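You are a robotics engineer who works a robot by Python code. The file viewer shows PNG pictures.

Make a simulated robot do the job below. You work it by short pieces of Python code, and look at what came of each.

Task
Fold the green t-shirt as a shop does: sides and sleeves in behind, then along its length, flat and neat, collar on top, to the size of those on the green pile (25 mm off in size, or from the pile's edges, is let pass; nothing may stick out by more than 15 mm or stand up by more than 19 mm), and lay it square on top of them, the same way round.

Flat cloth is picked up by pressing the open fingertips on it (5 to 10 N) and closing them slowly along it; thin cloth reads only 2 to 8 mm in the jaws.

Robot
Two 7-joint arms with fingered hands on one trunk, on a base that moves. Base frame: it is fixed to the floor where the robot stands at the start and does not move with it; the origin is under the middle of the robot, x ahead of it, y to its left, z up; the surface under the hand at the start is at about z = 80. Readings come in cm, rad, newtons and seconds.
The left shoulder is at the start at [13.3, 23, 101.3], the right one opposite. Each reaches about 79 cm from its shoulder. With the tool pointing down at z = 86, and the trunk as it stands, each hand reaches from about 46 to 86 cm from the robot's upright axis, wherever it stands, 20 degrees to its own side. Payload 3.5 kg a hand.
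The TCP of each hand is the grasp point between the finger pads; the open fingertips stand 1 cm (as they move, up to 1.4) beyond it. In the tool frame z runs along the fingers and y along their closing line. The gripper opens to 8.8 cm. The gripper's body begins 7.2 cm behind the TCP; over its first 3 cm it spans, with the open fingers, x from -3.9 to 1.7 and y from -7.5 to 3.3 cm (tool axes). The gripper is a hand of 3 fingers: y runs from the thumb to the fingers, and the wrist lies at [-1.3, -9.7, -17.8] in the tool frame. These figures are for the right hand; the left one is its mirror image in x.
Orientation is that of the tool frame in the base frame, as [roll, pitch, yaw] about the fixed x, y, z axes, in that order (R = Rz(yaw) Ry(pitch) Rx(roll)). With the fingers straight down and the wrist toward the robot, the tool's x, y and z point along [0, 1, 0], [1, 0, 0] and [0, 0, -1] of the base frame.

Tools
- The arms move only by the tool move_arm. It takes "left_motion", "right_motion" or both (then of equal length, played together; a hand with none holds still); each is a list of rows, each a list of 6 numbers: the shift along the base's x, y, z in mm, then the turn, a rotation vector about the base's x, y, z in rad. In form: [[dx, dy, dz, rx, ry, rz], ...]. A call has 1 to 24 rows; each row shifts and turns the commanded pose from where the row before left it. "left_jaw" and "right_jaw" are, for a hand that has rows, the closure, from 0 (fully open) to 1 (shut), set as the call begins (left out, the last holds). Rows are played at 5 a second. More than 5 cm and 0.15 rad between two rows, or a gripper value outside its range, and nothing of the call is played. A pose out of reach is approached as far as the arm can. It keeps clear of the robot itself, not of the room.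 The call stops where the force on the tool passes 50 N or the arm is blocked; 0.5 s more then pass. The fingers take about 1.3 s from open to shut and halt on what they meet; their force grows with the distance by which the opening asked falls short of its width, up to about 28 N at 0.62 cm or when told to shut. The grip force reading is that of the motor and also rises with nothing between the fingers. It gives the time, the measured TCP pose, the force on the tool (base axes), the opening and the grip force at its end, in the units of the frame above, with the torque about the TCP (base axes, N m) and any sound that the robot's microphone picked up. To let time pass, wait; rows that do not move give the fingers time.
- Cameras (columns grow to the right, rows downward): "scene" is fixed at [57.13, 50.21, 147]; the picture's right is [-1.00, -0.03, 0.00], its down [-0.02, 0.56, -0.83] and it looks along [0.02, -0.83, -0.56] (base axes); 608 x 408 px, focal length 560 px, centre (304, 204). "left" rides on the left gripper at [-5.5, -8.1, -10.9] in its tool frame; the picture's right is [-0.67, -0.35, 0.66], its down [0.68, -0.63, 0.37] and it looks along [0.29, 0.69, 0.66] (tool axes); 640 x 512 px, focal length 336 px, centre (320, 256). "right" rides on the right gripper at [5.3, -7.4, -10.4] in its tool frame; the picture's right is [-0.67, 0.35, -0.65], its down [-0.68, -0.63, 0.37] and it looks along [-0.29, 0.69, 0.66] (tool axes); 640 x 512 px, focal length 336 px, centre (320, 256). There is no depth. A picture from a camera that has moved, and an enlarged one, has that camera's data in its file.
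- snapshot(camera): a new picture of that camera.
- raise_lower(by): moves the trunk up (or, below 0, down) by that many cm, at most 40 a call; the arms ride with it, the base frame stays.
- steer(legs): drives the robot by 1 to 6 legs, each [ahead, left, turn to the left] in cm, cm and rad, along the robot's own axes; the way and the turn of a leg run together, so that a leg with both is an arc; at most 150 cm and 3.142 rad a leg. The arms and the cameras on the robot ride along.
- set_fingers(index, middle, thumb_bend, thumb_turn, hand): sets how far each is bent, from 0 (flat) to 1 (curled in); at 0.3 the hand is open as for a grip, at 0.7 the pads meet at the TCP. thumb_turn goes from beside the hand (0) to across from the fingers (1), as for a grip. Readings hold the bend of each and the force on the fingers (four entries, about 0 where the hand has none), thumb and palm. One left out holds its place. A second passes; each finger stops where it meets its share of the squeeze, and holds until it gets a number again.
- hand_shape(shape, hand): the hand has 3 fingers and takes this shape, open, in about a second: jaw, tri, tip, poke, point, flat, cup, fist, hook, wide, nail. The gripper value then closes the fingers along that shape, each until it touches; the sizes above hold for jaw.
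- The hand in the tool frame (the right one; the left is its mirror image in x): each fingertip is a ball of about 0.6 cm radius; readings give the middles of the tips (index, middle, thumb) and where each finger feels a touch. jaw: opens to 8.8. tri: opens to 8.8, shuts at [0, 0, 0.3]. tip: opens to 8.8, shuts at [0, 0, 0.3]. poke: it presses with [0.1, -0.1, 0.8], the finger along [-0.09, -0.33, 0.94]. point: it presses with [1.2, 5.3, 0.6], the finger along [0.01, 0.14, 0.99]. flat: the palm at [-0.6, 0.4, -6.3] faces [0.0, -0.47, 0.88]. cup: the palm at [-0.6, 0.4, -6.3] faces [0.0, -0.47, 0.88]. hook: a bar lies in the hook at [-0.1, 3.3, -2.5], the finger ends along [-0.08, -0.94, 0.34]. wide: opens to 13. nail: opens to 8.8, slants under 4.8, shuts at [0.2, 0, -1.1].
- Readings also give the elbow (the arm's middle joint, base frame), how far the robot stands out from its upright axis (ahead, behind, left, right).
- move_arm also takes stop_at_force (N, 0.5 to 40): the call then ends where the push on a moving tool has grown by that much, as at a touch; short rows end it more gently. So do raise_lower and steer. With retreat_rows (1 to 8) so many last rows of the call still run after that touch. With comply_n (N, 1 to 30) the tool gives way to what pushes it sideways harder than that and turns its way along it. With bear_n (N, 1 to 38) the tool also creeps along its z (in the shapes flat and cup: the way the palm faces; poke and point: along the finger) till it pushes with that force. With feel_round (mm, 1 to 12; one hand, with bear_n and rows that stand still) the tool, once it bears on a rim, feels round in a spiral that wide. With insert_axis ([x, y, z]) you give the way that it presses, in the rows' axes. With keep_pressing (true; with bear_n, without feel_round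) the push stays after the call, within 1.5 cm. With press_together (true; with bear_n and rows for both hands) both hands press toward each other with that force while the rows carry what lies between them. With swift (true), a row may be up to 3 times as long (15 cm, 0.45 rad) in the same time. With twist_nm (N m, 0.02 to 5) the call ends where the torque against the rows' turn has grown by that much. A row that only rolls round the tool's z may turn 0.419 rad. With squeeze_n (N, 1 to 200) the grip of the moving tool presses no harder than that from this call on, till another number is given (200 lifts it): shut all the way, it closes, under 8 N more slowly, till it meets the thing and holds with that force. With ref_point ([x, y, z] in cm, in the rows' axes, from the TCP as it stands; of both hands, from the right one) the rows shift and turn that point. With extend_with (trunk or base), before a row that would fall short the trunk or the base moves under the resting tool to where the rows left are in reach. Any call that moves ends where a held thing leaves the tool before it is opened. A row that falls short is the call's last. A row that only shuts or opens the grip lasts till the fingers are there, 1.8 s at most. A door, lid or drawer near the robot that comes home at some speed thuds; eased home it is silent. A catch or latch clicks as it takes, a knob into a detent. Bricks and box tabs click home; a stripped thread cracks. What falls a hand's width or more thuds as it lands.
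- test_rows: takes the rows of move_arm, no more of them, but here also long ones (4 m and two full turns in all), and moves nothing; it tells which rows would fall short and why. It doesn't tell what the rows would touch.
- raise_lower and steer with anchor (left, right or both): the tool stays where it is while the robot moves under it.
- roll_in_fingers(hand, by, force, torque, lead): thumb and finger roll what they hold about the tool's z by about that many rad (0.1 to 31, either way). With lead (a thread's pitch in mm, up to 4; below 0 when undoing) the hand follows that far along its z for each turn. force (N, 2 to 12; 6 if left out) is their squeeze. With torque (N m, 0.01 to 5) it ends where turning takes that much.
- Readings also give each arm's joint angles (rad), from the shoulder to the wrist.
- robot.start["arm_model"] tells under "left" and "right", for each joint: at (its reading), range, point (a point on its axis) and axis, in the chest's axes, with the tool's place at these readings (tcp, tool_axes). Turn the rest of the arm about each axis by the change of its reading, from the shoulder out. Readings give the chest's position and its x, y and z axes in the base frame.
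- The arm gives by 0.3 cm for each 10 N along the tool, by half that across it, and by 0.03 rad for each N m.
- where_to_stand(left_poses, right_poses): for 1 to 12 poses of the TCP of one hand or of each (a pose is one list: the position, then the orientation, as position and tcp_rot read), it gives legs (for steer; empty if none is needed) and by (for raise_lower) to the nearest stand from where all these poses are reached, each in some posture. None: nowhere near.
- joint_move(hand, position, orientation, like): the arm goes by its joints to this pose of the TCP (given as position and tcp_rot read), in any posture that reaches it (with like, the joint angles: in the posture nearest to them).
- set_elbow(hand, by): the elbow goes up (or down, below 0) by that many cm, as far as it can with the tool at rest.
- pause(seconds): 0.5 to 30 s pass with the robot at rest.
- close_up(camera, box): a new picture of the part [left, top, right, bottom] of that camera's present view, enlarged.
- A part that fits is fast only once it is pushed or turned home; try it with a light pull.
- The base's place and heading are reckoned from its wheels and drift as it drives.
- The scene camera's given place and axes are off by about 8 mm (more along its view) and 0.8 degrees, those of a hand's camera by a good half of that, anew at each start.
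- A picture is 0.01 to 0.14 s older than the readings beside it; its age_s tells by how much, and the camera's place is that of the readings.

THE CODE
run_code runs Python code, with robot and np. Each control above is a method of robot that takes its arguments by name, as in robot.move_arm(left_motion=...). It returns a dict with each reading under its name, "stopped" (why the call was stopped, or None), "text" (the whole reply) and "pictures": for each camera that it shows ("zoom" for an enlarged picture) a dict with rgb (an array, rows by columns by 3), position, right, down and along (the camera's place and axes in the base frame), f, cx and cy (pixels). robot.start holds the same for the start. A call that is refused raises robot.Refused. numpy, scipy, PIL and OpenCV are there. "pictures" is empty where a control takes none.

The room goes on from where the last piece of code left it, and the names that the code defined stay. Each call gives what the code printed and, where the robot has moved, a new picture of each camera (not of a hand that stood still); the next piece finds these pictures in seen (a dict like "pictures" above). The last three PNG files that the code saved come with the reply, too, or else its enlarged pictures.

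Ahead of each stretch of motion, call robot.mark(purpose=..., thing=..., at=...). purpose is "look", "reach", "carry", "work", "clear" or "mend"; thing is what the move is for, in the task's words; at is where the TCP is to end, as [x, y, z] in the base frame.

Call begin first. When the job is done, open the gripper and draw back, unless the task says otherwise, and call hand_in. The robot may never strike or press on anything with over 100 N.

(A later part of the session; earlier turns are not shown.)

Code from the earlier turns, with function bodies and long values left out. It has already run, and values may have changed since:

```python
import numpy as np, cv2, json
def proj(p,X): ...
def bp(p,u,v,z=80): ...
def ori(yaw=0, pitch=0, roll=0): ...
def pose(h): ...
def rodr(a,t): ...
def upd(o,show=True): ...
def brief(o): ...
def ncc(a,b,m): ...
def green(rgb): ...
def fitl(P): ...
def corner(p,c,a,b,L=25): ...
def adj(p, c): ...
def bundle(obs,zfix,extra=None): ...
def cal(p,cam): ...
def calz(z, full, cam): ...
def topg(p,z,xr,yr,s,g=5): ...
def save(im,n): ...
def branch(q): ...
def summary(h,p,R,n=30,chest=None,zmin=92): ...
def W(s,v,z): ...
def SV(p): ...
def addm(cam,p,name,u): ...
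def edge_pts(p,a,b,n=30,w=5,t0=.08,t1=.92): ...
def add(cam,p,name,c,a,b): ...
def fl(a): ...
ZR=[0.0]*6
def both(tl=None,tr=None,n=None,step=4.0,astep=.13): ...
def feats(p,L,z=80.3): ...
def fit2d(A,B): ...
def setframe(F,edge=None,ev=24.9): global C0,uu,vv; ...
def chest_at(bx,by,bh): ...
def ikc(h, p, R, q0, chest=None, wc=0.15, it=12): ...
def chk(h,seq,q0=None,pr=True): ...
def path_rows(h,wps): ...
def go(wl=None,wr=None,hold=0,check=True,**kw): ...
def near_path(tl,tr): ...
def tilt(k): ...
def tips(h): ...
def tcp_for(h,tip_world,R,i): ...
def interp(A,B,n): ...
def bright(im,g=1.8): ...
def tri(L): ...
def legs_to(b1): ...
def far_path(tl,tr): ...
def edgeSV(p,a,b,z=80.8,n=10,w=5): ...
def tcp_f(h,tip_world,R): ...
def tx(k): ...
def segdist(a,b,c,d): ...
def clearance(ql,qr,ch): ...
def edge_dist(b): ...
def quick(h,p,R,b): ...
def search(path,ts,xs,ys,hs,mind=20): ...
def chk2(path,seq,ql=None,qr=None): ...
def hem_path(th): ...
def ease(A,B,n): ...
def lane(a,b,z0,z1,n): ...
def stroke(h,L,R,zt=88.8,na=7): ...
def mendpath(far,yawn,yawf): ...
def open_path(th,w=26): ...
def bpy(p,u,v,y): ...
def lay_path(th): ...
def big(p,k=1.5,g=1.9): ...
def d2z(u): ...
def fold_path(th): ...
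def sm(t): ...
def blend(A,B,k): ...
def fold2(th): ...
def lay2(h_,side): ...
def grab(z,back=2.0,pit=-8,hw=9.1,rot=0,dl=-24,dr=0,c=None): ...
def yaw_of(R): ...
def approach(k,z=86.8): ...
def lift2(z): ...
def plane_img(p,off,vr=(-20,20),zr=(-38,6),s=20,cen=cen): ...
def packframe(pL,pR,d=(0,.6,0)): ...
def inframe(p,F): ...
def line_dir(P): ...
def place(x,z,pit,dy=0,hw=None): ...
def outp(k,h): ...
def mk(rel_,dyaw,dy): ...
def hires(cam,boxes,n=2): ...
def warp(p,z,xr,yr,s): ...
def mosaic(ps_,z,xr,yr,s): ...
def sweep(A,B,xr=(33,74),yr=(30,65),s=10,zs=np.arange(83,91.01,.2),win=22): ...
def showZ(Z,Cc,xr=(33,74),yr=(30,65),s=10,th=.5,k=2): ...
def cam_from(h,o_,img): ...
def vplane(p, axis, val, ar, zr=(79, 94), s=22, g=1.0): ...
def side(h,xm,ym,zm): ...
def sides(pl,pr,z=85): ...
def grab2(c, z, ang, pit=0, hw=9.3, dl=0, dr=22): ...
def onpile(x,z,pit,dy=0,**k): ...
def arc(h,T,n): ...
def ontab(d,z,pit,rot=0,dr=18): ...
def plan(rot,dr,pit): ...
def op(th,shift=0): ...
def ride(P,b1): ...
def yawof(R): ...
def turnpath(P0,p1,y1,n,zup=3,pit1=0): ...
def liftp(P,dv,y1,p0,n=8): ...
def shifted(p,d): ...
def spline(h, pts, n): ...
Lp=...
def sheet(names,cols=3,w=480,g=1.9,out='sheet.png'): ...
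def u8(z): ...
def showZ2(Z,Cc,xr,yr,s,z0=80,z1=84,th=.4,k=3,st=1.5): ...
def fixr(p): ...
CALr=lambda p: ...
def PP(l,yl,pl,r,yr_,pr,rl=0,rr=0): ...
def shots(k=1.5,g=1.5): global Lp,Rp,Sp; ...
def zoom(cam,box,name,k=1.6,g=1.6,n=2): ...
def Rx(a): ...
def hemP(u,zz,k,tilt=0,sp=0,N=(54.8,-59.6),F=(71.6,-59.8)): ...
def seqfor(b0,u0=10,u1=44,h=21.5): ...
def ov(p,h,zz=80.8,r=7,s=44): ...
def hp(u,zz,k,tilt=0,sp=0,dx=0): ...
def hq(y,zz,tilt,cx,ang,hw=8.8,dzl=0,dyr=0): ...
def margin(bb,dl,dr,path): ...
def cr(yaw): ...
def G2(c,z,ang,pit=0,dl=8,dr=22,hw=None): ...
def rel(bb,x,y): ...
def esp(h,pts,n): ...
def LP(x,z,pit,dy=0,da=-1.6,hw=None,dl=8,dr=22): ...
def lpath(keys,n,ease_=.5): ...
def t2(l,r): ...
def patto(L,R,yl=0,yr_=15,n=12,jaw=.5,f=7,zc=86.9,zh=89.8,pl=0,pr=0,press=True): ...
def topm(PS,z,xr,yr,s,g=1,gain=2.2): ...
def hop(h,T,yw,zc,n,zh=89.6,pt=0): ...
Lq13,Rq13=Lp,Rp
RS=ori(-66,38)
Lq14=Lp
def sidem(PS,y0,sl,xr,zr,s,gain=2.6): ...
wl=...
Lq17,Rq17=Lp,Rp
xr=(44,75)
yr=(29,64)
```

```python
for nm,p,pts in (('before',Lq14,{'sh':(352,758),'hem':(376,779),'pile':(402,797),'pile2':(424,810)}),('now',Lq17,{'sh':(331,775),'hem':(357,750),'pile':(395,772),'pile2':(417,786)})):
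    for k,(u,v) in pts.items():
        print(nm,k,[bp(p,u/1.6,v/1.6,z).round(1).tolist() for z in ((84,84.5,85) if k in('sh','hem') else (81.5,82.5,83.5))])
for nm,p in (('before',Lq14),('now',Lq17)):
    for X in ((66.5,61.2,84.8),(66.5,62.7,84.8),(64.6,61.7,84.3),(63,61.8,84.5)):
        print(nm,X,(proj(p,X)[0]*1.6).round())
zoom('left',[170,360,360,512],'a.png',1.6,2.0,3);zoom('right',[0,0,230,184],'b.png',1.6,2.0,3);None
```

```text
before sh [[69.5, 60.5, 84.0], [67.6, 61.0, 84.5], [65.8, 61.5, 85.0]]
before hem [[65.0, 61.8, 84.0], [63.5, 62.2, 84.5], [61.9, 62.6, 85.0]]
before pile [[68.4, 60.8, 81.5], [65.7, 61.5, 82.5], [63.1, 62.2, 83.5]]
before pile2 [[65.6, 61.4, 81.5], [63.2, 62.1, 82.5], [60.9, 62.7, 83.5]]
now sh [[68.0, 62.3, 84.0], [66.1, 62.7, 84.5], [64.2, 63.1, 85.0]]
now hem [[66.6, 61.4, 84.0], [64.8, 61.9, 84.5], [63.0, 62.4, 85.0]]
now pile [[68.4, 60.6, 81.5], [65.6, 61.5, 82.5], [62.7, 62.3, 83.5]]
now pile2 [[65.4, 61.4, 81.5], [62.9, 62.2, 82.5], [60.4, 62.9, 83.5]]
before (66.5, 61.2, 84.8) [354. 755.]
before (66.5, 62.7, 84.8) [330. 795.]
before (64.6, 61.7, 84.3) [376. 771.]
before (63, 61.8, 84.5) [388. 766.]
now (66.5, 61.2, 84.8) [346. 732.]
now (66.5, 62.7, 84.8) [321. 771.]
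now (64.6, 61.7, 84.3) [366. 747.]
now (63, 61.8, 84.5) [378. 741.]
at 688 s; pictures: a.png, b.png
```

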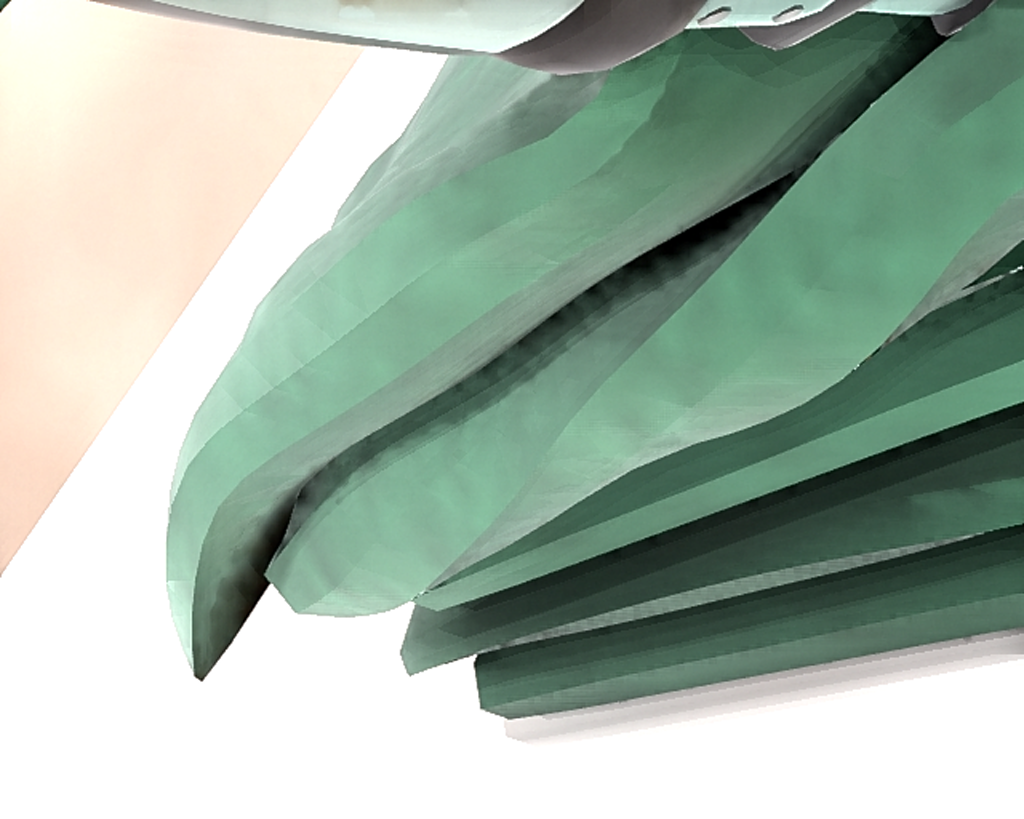

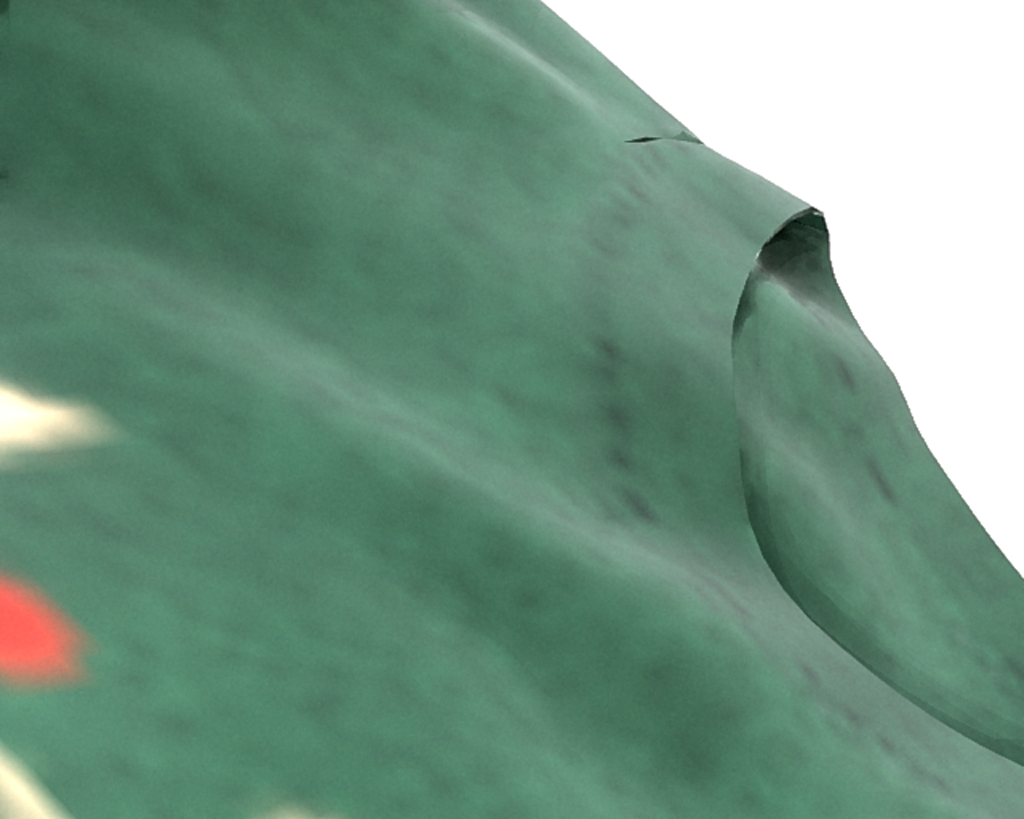

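```python
wl=[(np.array(p),RS) for p in ((52.8,58.2,87.2),(52.85,57.95,87.5),(52.8,58.1,87.6),(52.65,58.8,87.6),(52.4,59.9,87.6),(52.1,61.1,87.8),(51.9,62.1,88.6))]
wl+=[(p,R) for p,R in zip(np.array([(51.7,62.7,89.9),(51.5,63,91.4),(51.3,63.1,92.9),(51.1,63.1,94.3),(51,63.1,95.5),(50.9,63.1,96.5),(50.8,63.1,97.2),(50.8,63.1,97.5)]),[ori(-66+54*s,38*(1-s)) for s in (.11,.235,.36,.485,.61,.735,.86,.98)])]
rows=path_rows('left',wl);print(np.linalg.norm(np.array(rows)[:,3:],axis=1).round(3))
robot.mark(purpose='clear',thing='green t-shirt',at=[50.8,63.1,97.5])
go(wl,None,left_jaw=.68)
shots();Lq18,Rq18=Lp,Rp
LA=hires('left',[[x,y,x+200,y+160] for x in (290,440) for y in (0,120,240,352)],2)
RA=[fixr(z) for z in hires('right',[[x,y,x+200,y+160] for x in (0,170) for y in (0,120,240,352)],2)]
xr=(39,74);yr=(52,64)
save(topm(LA+[Lp],85.0,xr,yr,36,gain=2.2),'t.png')
xr=(44,75);yr=(29,64)
save(np.hstack([topm([Rq13],85.2,xr,yr,20,gain=2.4),topm([Rq18],85.2,xr,yr,20,gain=2.4)]),'b.png')
xr=(47,75);yr=(33,64)
Z,Cc=sweep(RA,LA,xr,yr,10,np.arange(83.5,89.01,.1),22)
save(showZ2(Z,Cc,xr,yr,10,84,89,.35,3,1.5),'z.png')
print(Lp['position'],Rp['position'])
```

```text
[0.007 0.    0.    0.    0.    0.    0.    0.127 0.144 0.144 0.144 0.144
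 0.144 0.144 0.138]
t 691.3 stopped None base [-6.18, 44.45, 0.05]
  left [50.82, 63.12, 97.61] [3.128, 0.002, 1.349] F [-2.4, 3.1, 0.5] gap 2.89 grip 0.1 q [1.129, 0.899, -1.012, 1.651, 1.264, -1.274, 1.11]
  right [52.93, 35.99, 96.51] [-3.135, 0.004, 1.78] F [0.8, 0.9, -0.4] gap 3.31 grip 0.0 q [0.96, 0.552, -0.665, 1.559, 1.082, -1.662, 1.19]
[ 41.49813512  59.51346683 108.549291  ] [ 45.14951886  39.09329031 106.47620134]
at 691 s; pictures: scene, left, t.png, b.png, z.png
```

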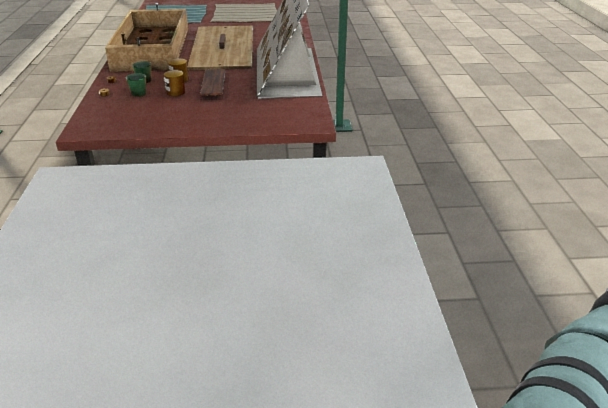

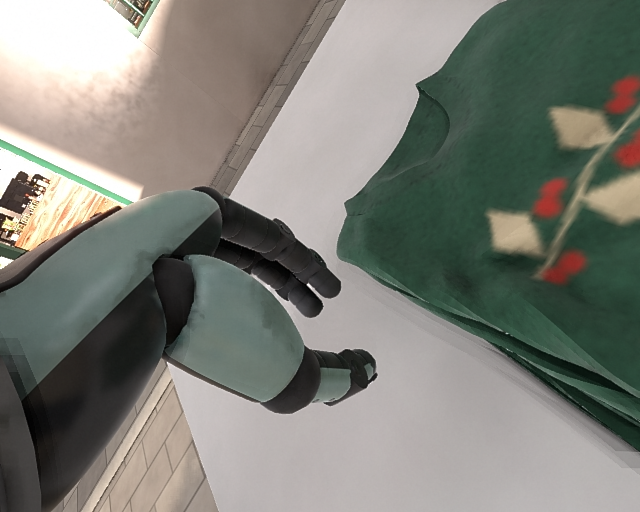

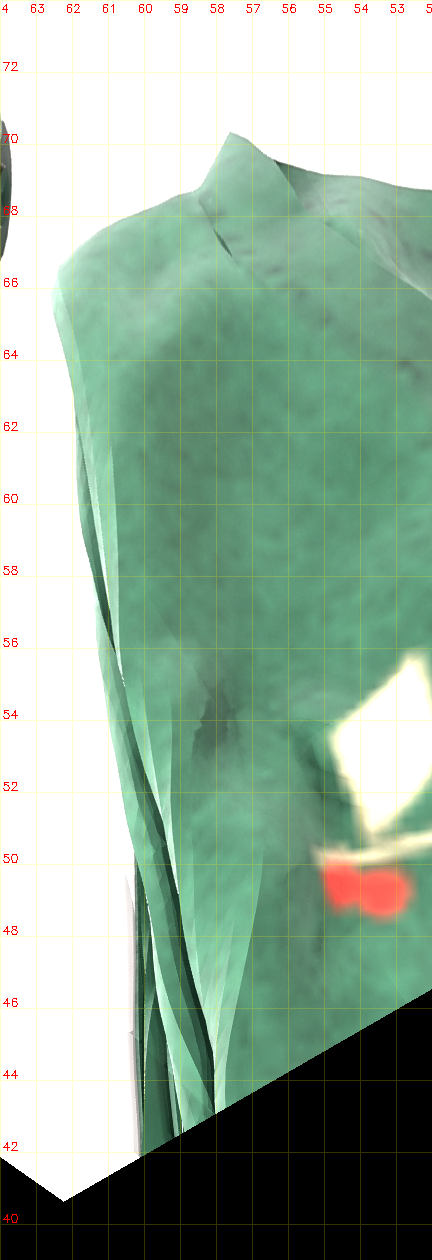

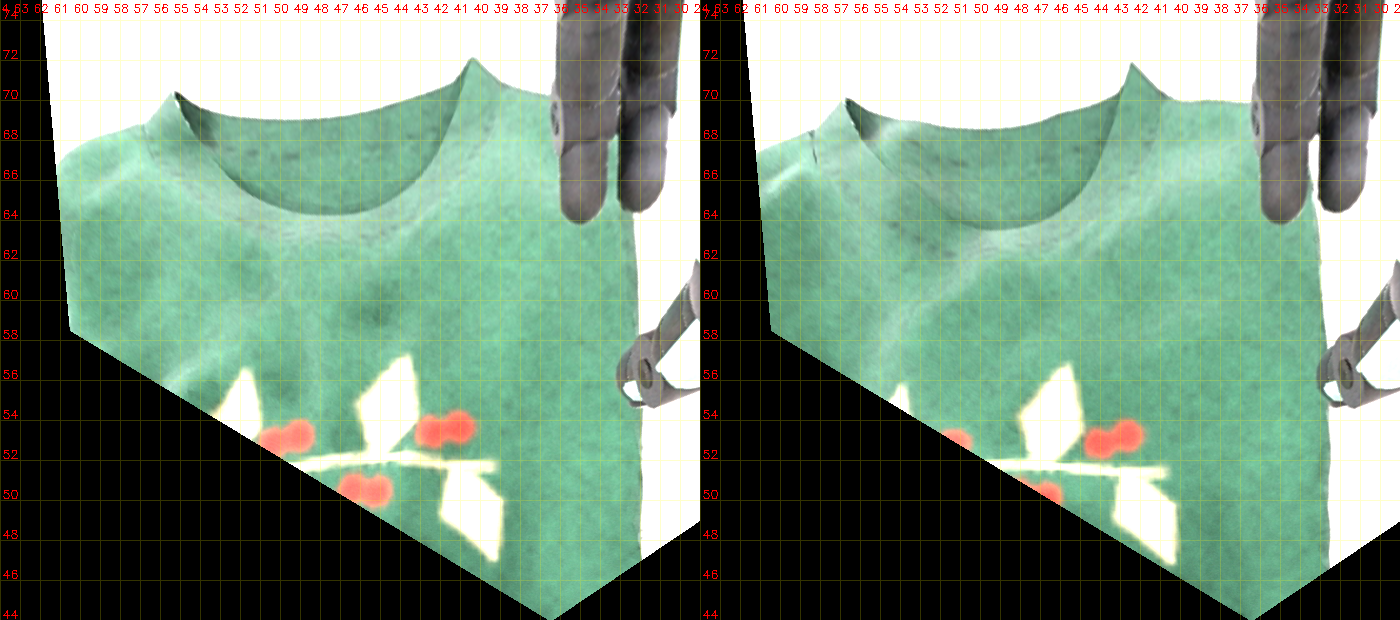

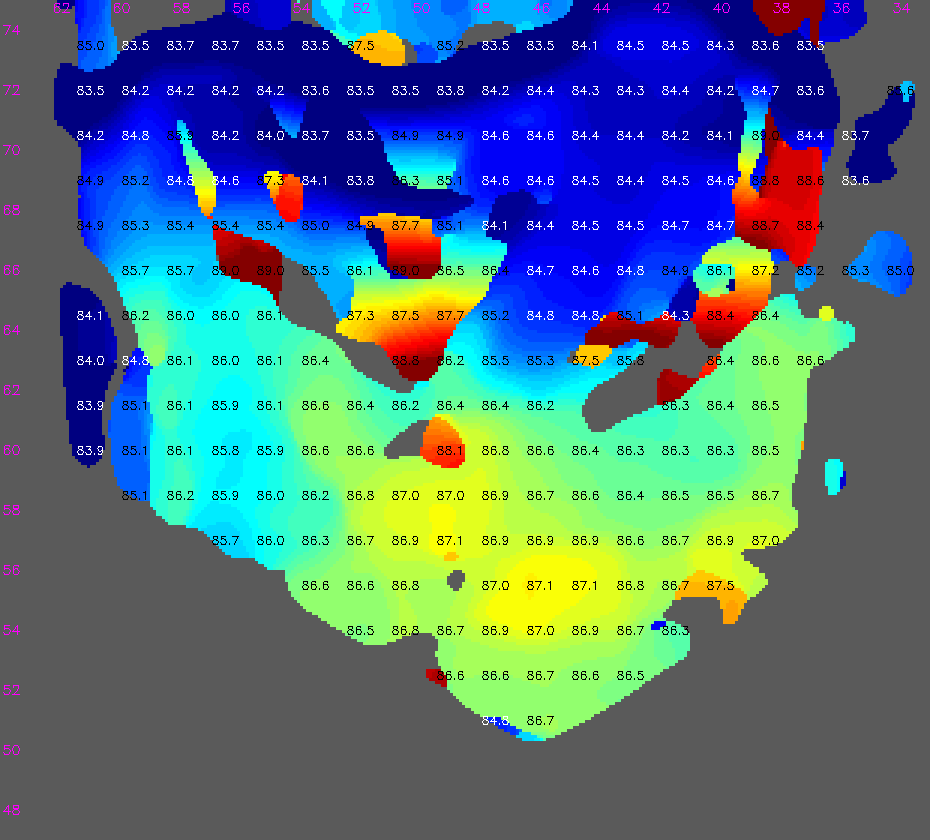

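```python
RL_,RR_=ori(6,-.7),ori(4,-.7)
wl=spline('left',[((55.5,59,92.5),ori(0,0)),((57.8,57.2,89),RL_),((58,57,87.5),RL_),((58,57,86.2),RL_)],10)
wr=spline('right',[((56.3,36.7,92.5),ori(7,0)),((57.8,37,89),RR_),((58,37,87.5),RR_),((58,37,86.3),RR_)],10)
robot.mark(purpose='reach',thing='green t-shirt',at=[58,47,86.2])
go(wl,wr,left_jaw=.05,right_jaw=.05)
robot.mark(purpose='work',thing='green t-shirt',at=[58,46.2,85.7])
upd(robot.move_arm(left_motion=[ZR]*6,right_motion=[ZR]*6,bear_n=6))
print(tips('left').round(2),tips('right').round(2))
shots();Lq19,Rq19=Lp,Rp
```

```text
t 693.9 stopped None base [-6.18, 44.45, 0.05]
  left [58.02, 56.97, 86.13] [-3.126, 0.0, 1.672] F [-2.2, 3.2, 1.7] gap 8.09 grip 0.1 q [1.173, 0.396, -1.107, 0.953, 0.969, -1.162, 1.309]
  right [58.02, 36.96, 86.32] [-3.129, -0.002, 1.642] F [-0.2, -0.7, 2.2] gap 7.88 grip 0.1 q [0.988, 0.363, -0.752, 1.072, 0.803, -1.283, 1.105]
t 695.7 stopped None base [-6.18, 44.45, 0.05]
  left [57.98, 56.97, 85.75] [-3.129, 0.0, 1.67] F [-1.9, 3.6, 3.8] gap 7.92 grip 0.0 q [1.168, 0.389, -1.11, 0.942, 0.956, -1.147, 1.307]
  right [58.04, 36.98, 85.98] [-3.136, 0.0, 1.642] F [0.4, -0.5, 4.3] gap 7.45 grip 0.0 q [0.986, 0.36, -0.756, 1.059, 0.789, -1.264, 1.101]
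[[62.8  57.01 85.33]
 [62.7  58.31 85.41]
 [53.19 56.46 85.6 ]] [[62.17 37.78 85.58]
 [62.92 36.39 85.64]
 [53.28 36.74 85.96]]
at 696 s; pictures: scene, right, left
```

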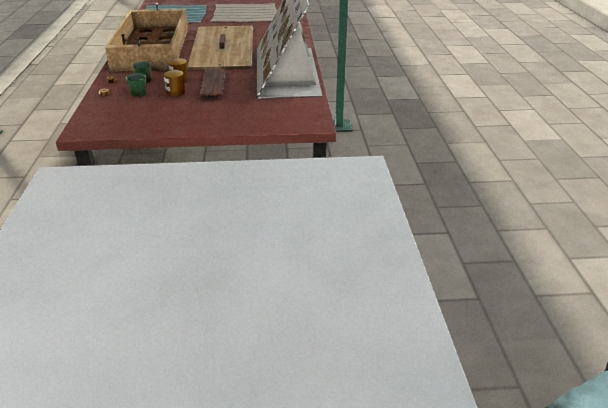

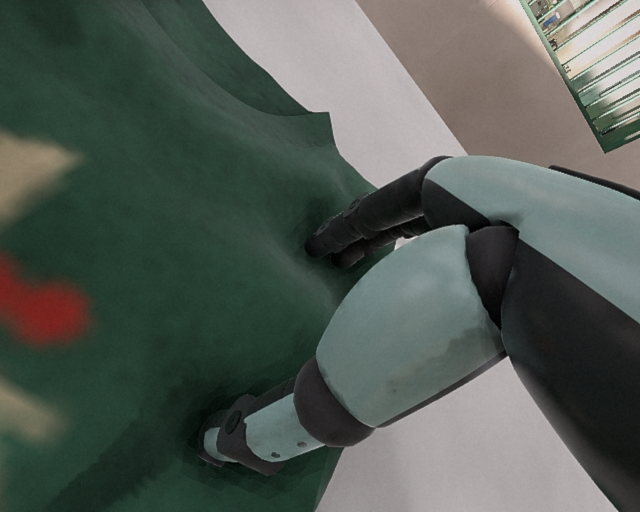

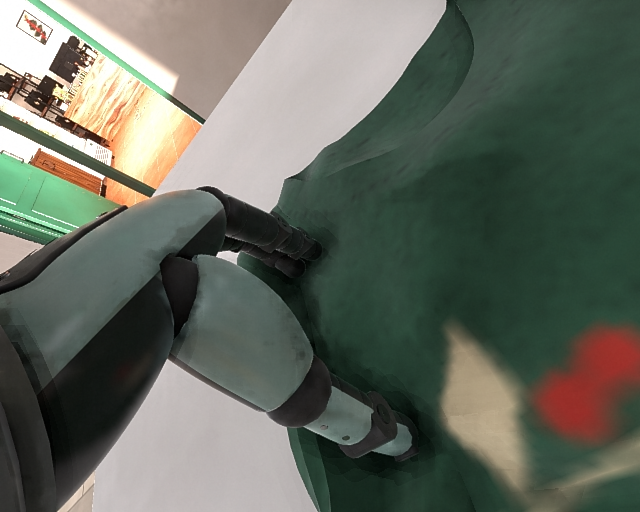

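```python
n=6;da=-.033/n
r=upd(robot.move_arm(left_motion=[[2.8/n,-8.5/n,-.3/n,0,0,da]]*n,right_motion=[[-3.4/n,-8./n,-.3/n,0,0,da]]*n))
print(tips('left').round(2),tips('right').round(2))
shots();Lq20,Rq20=Lp,Rp
xr=(46,75);yr=(48,65)
save(np.hstack([topm([Lq19],85.0,xr,yr,28),topm([Lq20],85.0,xr,yr,28)]),'a.png')
yr=(29,46)
save(np.hstack([topm([Rq19],85.0,xr,yr,28,gain=2.5),topm([Rq20],85.0,xr,yr,28,gain=2.5)]),'b.png')
```

```text
t 700.1 stopped None base [-6.18, 44.45, 0.05]
  left [58.3, 56.31, 85.72] [-3.131, -0.002, 1.644] F [-4.1, 5.9, 4.9] gap 7.26 grip 0.2 q [1.18, 0.363, -1.112, 0.899, 0.962, -1.119, 1.258]
  right [57.64, 36.39, 86.0] [-3.136, -0.003, 1.613] F [2.0, 1.8, 4.5] gap 7.45 grip 0.0 q [0.967, 0.372, -0.747, 1.096, 0.778, -1.293, 1.145]
[[62.11 56.14 85.17]
 [62.93 57.64 85.41]
 [53.92 55.86 85.67]] [[61.7  37.04 85.46]
 [62.5  35.66 85.66]
 [53.29 36.39 85.8 ]]
at 701 s; pictures: scene, right, left, a.png, b.png
```

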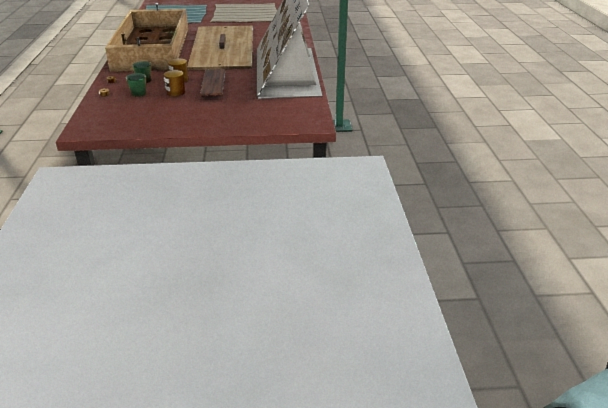

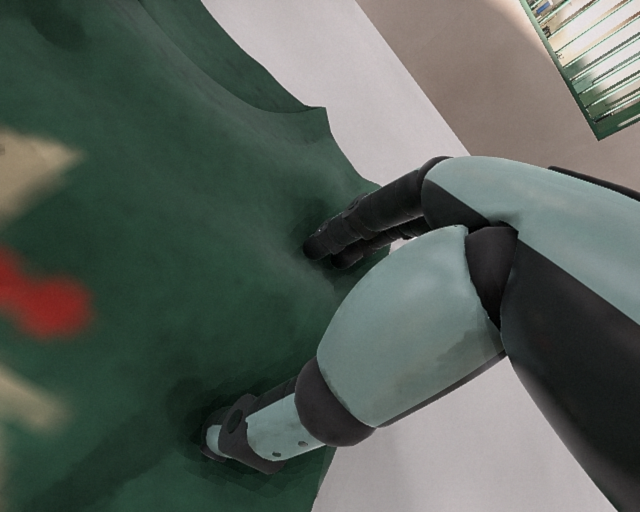

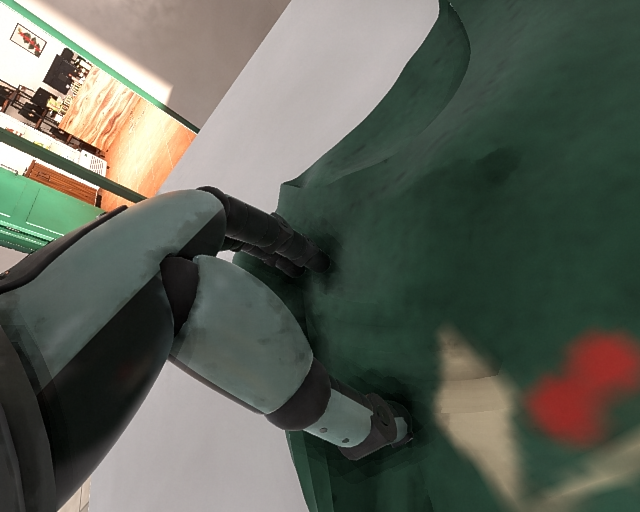

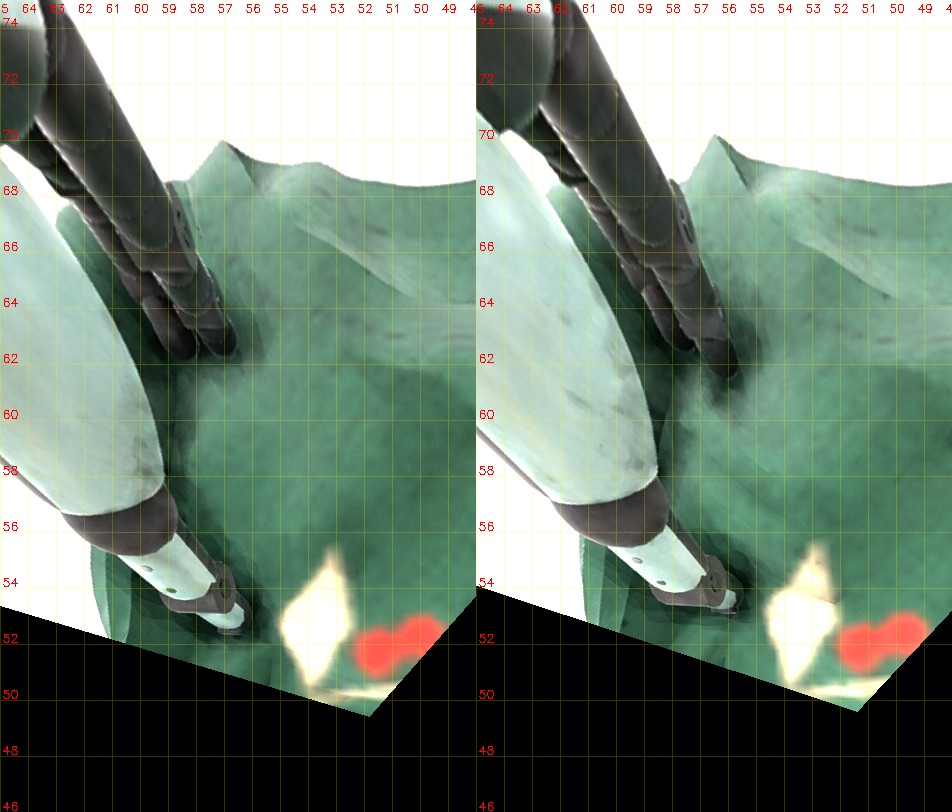

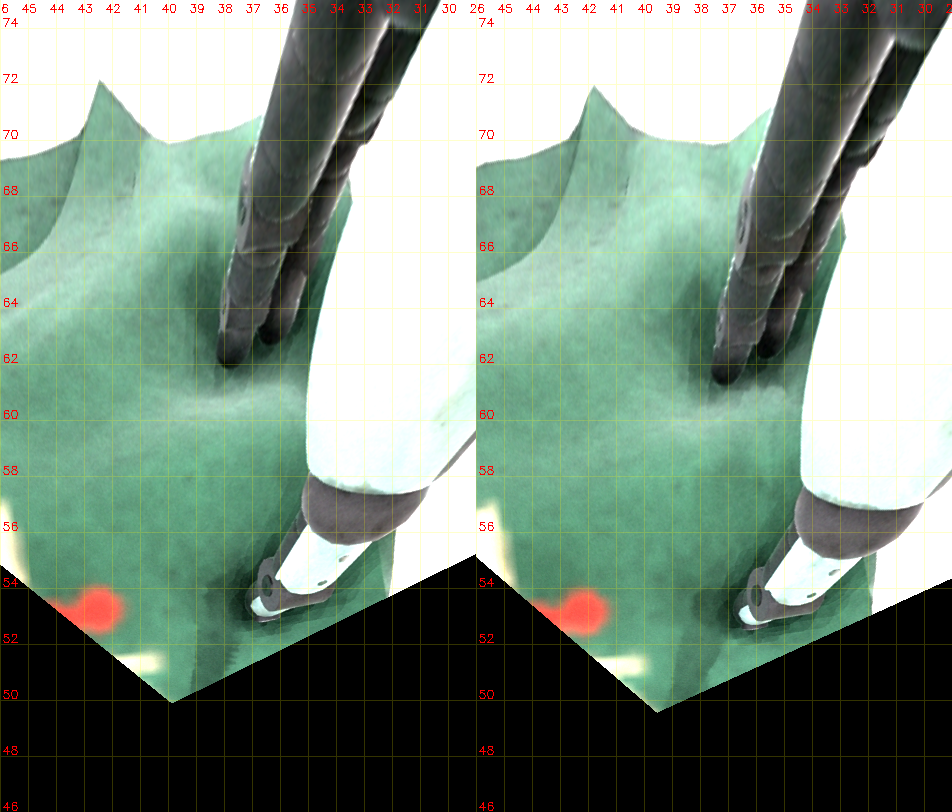

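```python
pl,Rl=pose('left');pr,Rr=pose('right')
wl=[(pl+[0,0,.6],Rl),(pl+[0,0,1.8],Rl)];wr=[(pr+[0,0,.6],Rr),(pr+[0,0,1.8],Rr)]
wl+=spline('left',[(pl+[0,0,2],Rl),(pl+[-.6,.4,4.3],Rl),((54,61,95),ori(-8,0)),((49.5,63.1,98),ori(-12,0))],9)[1:]
wr+=spline('right',[(pr+[0,0,2],Rr),(pr+[-.6,-.4,4.3],Rr),((54,32,95),ori(10,0)),((49.5,29.3,98),ori(15,0))],9)[1:]
robot.mark(purpose='clear',thing='green t-shirt',at=[49.5,46,98])
go(wl,wr)
shots();Lq21,Rq21=Lp,Rp
LA=hires('left',[[x,y,x+200,y+160] for x in (290,440) for y in (0,120,240,352)],2)
RA=[fixr(z) for z in hires('right',[[x,y,x+200,y+160] for x in (0,170) for y in (0,120,240,352)],2)]
xr=(38,75)
save(np.hstack([topm(LA+[Lp],85.0,xr,(50,64),32,gain=2.2),topm(RA+[Rp],85.0,xr,(29,45),32,gain=2.4)]),'t.png')
xr=(45,75);yr=(30,63)
Z,Cc=sweep(RA,LA,xr,yr,10,np.arange(83.5,89.01,.1),22)
save(showZ2(Z,Cc,xr,yr,10,84,89,.35,3,1.5),'z.png')
print(Lp['position'],Rp['position'])
```

```text
t 703.5 stopped None base [-6.18, 44.45, 0.05]
  left [49.51, 62.98, 97.9] [-3.14, 0.0, 1.358] F [-1.7, 3.0, -0.6] gap 7.96 grip 0.1 q [1.107, 0.909, -0.984, 1.709, 1.274, -1.337, 1.159]
  right [49.49, 29.12, 97.75] [-3.138, -0.002, 1.826] F [-0.8, -0.1, -1.9] gap 8.11 grip 0.1 q [0.808, 0.742, -0.548, 1.792, 1.204, -1.686, 1.121]
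[ 40.35059145  59.22255987 108.96931271] [ 41.5240776   31.84317705 107.73392576]
at 704 s; pictures: scene, right, left, t.png, z.png
```

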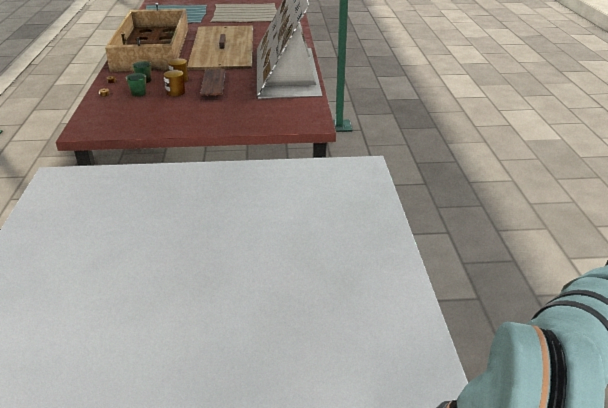

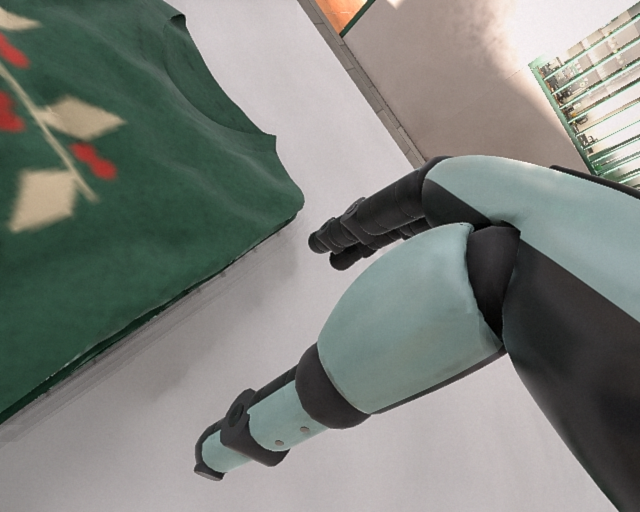

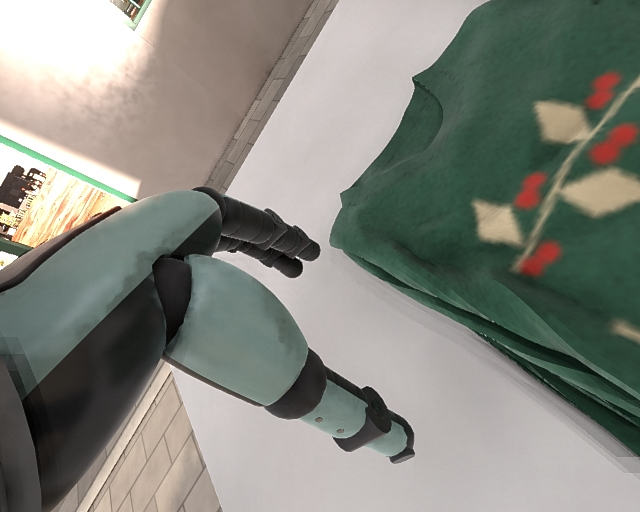

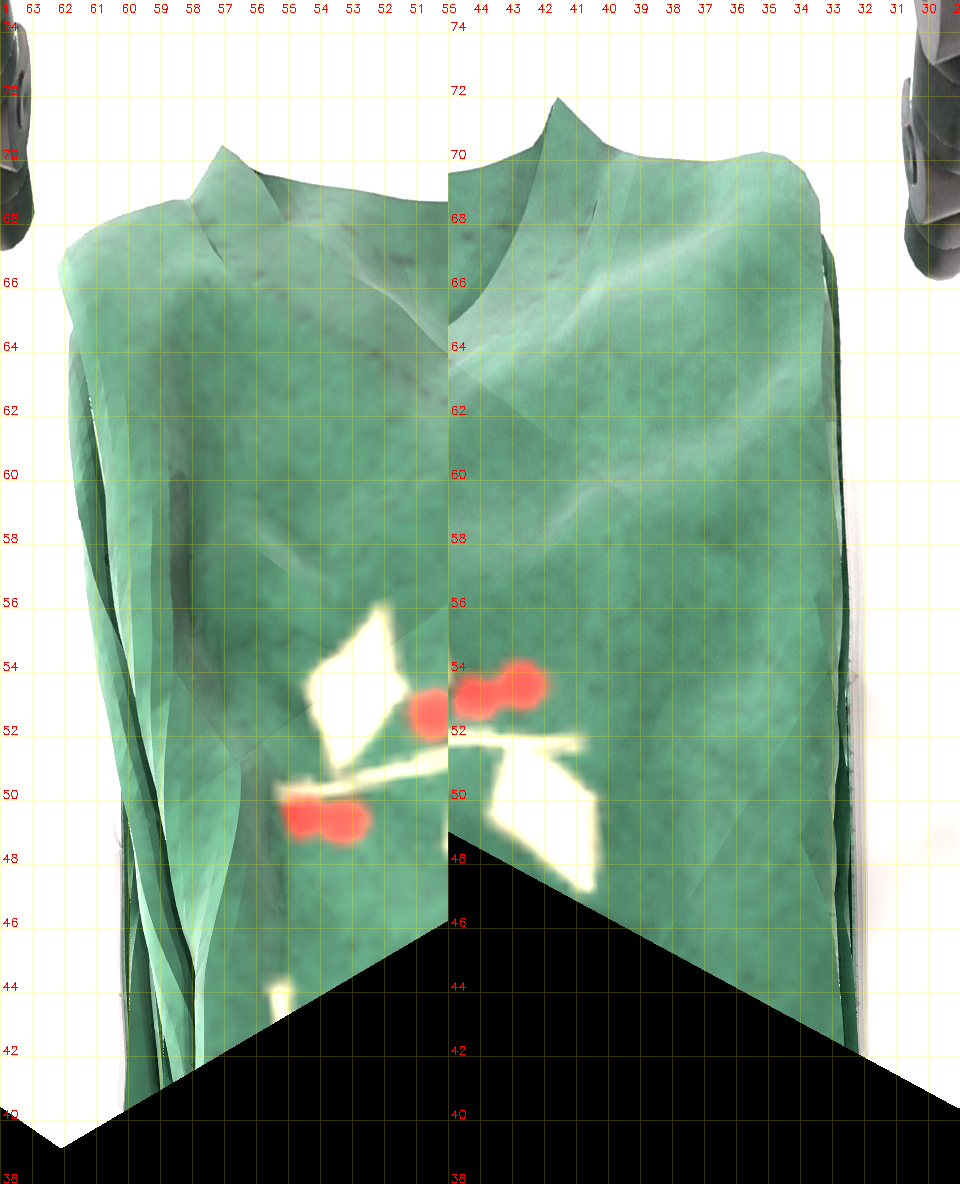

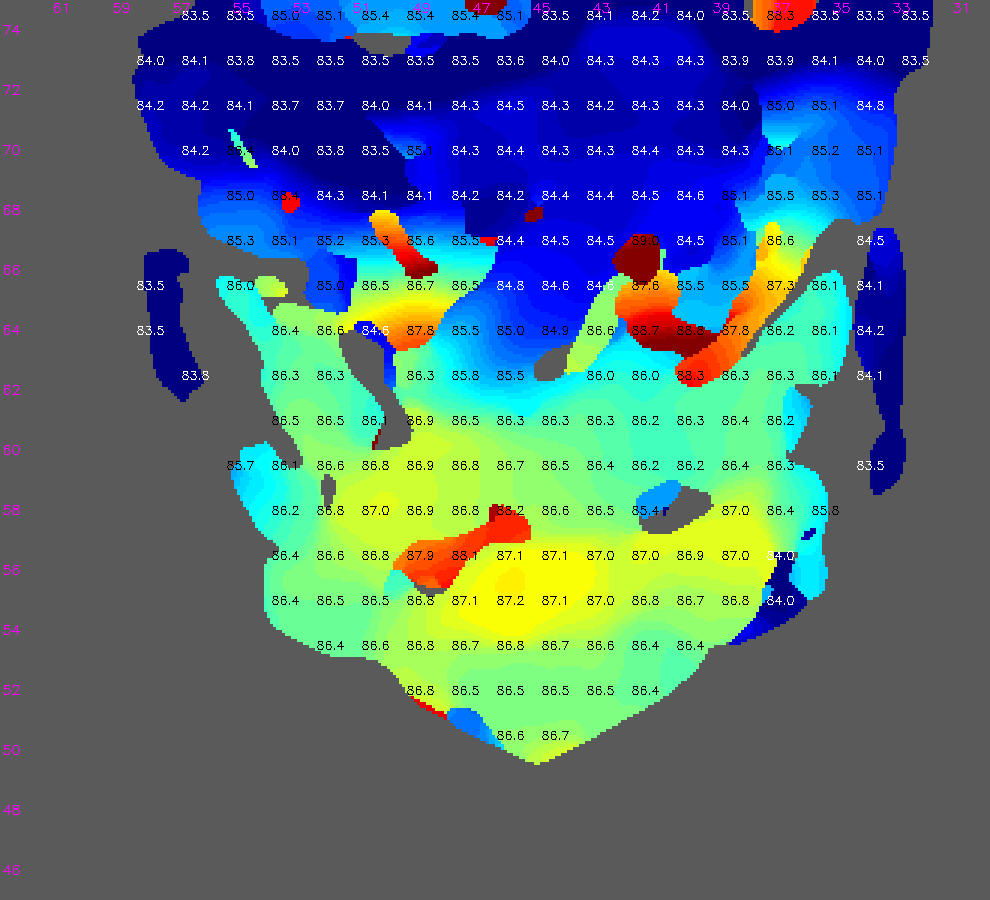

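```python
def camat(h,p,R,ref):
    p0,R0=pose(h);D=R@R0.T;q=dict(ref)
    q['position']=np.array(p)+D@(np.array(ref['position'])-p0)
    for k in('right','down','along'): q[k]=D@np.array(ref[k])
    return q
hmL=np.zeros((512,640),np.uint8);cv2.fillPoly(hmL,[np.array([(0,285),(120,205),(200,185),(320,235),(320,265),(330,360),(420,430),(410,470),(270,410),(165,360),(60,512),(0,512)])],1)
hmR=hmL[:,::-1]
X,Y=np.meshgrid(np.arange(72,34,-2.),np.arange(62,31,-2.),indexing='ij');PTS=np.stack([X,Y,np.full_like(X,86.5)],-1)
def cover(h,p,R):
    q=camat(h,p,R,Lp if h=='left' else Rp);uv,d=proj(q,PTS);u=uv[...,0];v=uv[...,1]
    ok=(u>4)&(u<636)&(v>4)&(v<508);m=(hmL if h=='left' else hmR)[np.clip(v,0,511).astype(int),np.clip(u,0,639).astype(int)]
    return ok&(m==0)
for (x,z,pt,yl_,yr_,dl_,dr_) in ((38,106,0,-8,10,58,34),(40,106,-10,-8,10,58,34),(40,108,-14,-5,8,57,35),(38,104,-10,-5,8,57,35)):
    PL=((x,dl_,z),ori(yl_,pt));PR=((x,dr_,z),ori(yr_,pt))
    a=cover('left',*PL);b=cover('right',*PR)
    print(x,z,pt,robot.test_rows(left_motion=path_rows('left',spline('left',[PL],8)),right_motion=path_rows('right',spline('right',[PR],8)))['text'][:120].split('\n')[0])
    for i in range(0,len(X),2): print('  %d '%X[i,0]+''.join('B' if p and q else 'l' if p else 'r' if q else '.' for p,q in zip(a[i],b[i])))
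```

```text
38 106 0 every row is in reach
  72 rBBBBBBBBBBBBBBB
  68 rBBBBBBBBBBBBBBB
  64 rBBBBBBBBBBBBBBB
  60 BBBBBBBBBBBBBBBB
  56 BBBBBBBBBBBBBBBB
  52 BBBBBBBBBBBBBBBB
  48 BBBBBBBBBBBBBBBB
  44 lllBBBBBBBBBBBBr
  40 llllllBBBBBBrrrr
  36 lllllllllrrrrrrr
40 106 -10 every row is in reach
  72 lBBBBBBBBBBBBBBB
  68 .BBBBBBBBBBBBBBB
  64 .BBBBBBBBBBBBBBB
  60 rrBBBBBBBBBBBBBl
  56 BBBBBBBBBBBBBBBB
  52 BBBBBBBBBBBBBBBB
  48 BBBBBBBBBBBBBBBB
  44 llBBBBBBBBBBBBBr
  40 lllllBBBBBBBBrrr
  36 llllllllBBrrrrrr
40 108 -14 every row is in reach
  72 llBBBBBBBBBBBBBB
  68 lBBBBBBBBBBBBBBB
  64 .BBBBBBBBBBBBBBB
  60 rBBBBBBBBBBBBBBl
  56 BBBBBBBBBBBBBBBB
  52 BBBBBBBBBBBBBBBB
  48 BBBBBBBBBBBBBBBB
  44 lBBBBBBBBBBBBBBB
  40 llllBBBBBBBBBrrr
  36 lllllllBBBBrrrrr
38 104 -10 every row is in reach
  72 llBBBBBBBBBBBBBr
  68 llBBBBBBBBBBBBBB
  64 .lBBBBBBBBBBBBBB
  60 .BBBBBBBBBBBBBBB
  56 .rBBBBBBBBBBBBBl
  52 lBBBBBBBBBBBBBBB
  48 BBBBBBBBBBBBBBBB
  44 lBBBBBBBBBBBBBBB
  40 llllBBBBBBBBBBrr
  36 lllllllBBBBrrrrr
at 704 s; pictures: scene
```

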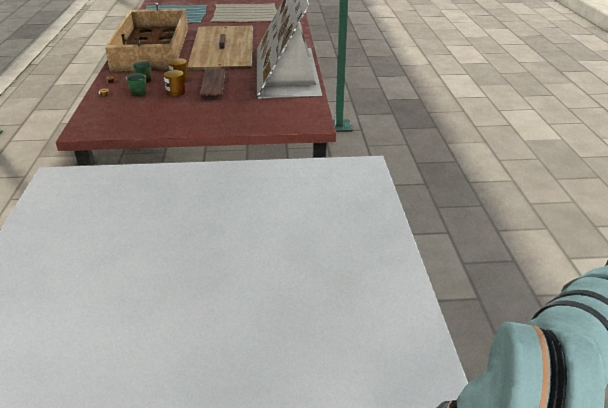

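```python
best=None
for (x,z,pt,yl_,yr_,dl_,dr_) in ((33,108,-5,0,3,57.5,34.5),(34,108,-8,0,3,57.5,34.5),(31,107,0,0,3,57.5,34.5),(35,108,-8,-3,5,57.5,34.5)):
    PL=((x,dl_,z),ori(yl_,pt));PR=((x,dr_,z),ori(yr_,pt))
    a=cover('left',*PL);b=cover('right',*PR)
    t=robot.test_rows(left_motion=path_rows('left',spline('left',[PL],8)),right_motion=path_rows('right',spline('right',[PR],8)))['text']
    print(x,z,pt,t[:160].split('\n')[0])
    for i in range(0,len(X),2): print('  %d '%X[i,0]+''.join('B' if p and q else 'l' if p else 'r' if q else '.' for p,q in zip(a[i],b[i])))
    if best is None and 'fall short' not in t: best=(PL,PR)
LA21,RA21=LA,RA
if best:
    robot.mark(purpose='clear',thing='green t-shirt',at=[best[0][0][0],46,best[0][0][2]])
    go(spline('left',[best[0]],8),spline('right',[best[1]],8),left_jaw=0,right_jaw=0)
    shots();Lq22,Rq22=Lp,Rp;print(Lp['position'],Rp['position'])
```

```text
33 108 -5 every row is in reach
  72 lBBBBBBBBBBBBBBB
  68 BBBBBBBBBBBBBBBB
  64 BBBBBBBBBBBBBBBB
  60 BBBBBBBBBBBBBBBB
  56 BBBBBBBBBBBBBBBB
  52 BBBBBBBBBBBBBBBB
  48 BBBBBBBBBBBBBBBB
  44 lBBBBBBBBBBBBBBB
  40 lllBBBBBBBBBBBrr
  36 llllllBBBBBBrrrr
34 108 -8 every row is in reach
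  72 llBBBBBBBBBBBBBB
  68 lBBBBBBBBBBBBBBB
  64 lBBBBBBBBBBBBBBB
  60 BBBBBBBBBBBBBBBB
  56 BBBBBBBBBBBBBBBB
  52 BBBBBBBBBBBBBBBB
  48 BBBBBBBBBBBBBBBB
  44 lBBBBBBBBBBBBBBB
  40 lllBBBBBBBBBBBrr
  36 lllllBBBBBBBrrrr
31 107 0 every row is in reach
  72 BBBBBBBBBBBBBBBB
  68 BBBBBBBBBBBBBBBB
  64 BBBBBBBBBBBBBBBB
  60 BBBBBBBBBBBBBBBB
  56 BBBBBBBBBBBBBBBB
  52 BBBBBBBBBBBBBBBB
  48 BBBBBBBBBBBBBBBB
  44 lBBBBBBBBBBBBBBB
  40 lllBBBBBBBBBBBrr
  36 lllllBBBBBBBrrrr
35 108 -8 every row is in reach
  72 lBBBBBBBBBBBBBBB
  68 lBBBBBBBBBBBBBBB
  64 BBBBBBBBBBBBBBBB
  60 BBBBBBBBBBBBBBBB
  56 BBBBBBBBBBBBBBBB
  52 BBBBBBBBBBBBBBBB
  48 BBBBBBBBBBBBBBBB
  44 lBBBBBBBBBBBBBBB
  40 lllBBBBBBBBBBBBr
  36 llllllBBBBBBrrrr
t 705.7 stopped None base [-6.18, 44.45, 0.05]
  left [33.03, 57.45, 107.92] [-3.054, 0.003, 1.569] F [-2.3, 3.3, 0.2] gap 8.46 grip 0.1 q [1.457, 1.038, -1.105, 2.325, 1.766, -1.934, 2.154]
  right [33.01, 34.44, 108.0] [-3.053, -0.002, 1.623] F [-0.9, 0.5, -0.7] gap 8.66 grip 0.0 q [1.246, 0.935, -0.855, 2.365, 1.922, -2.311, 2.354]
[ 25.82357056  51.96720554 119.77082218] [ 26.59682648  38.71413255 118.56426283]
at 706 s; pictures: scene, right, left
```

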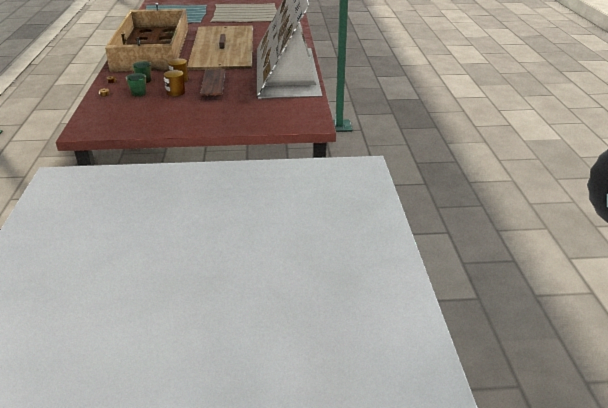

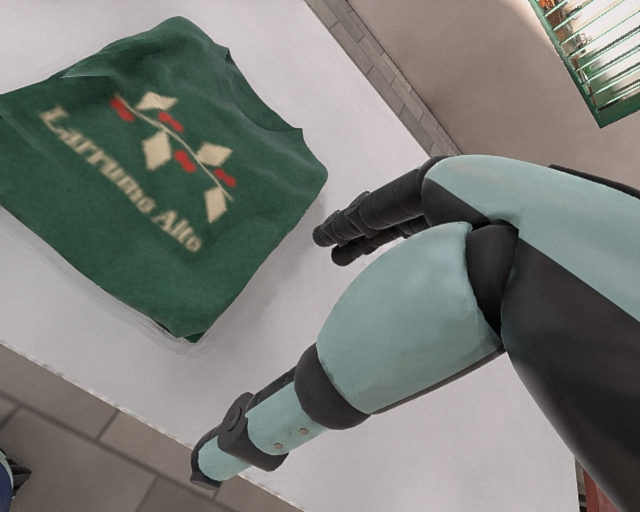

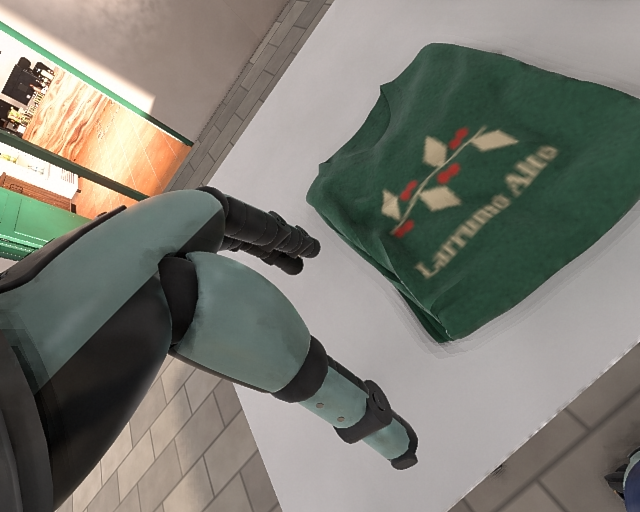

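```python
LA=hires('left',[[x,y,x+140,y+112] for x in (295,410,500) for y in (30,105,180,250)],3)
RA=[fixr(z) for z in hires('right',[[x,y,x+140,y+112] for x in (0,100,200) for y in (5,90,170,245)],3)]
xr=(32,75);yr=(29,64)
save(np.hstack([topm(LA+[Lp],86.0,xr,yr,20,gain=2.2),topm(RA+[Rp],86.0,xr,yr,20,gain=2.4)]),'t.png')
xr=(33,74);yr=(30,63)
Z,Cc=sweep(RA,LA,xr,yr,10,np.arange(83.5,90.01,.1),22)
save(showZ2(Z,Cc,xr,yr,10,84,89,.35,3,1.5),'z.png')
Z2,C2=sweep(LA21,LA,xr,yr,10,np.arange(83.5,90.01,.1),18)
save(showZ2(Z2,C2,xr,yr,10,84,89,.35,3,1.5),'z2.png')
```

```text
at 706 s; pictures: t.png, z.png, z2.png
```

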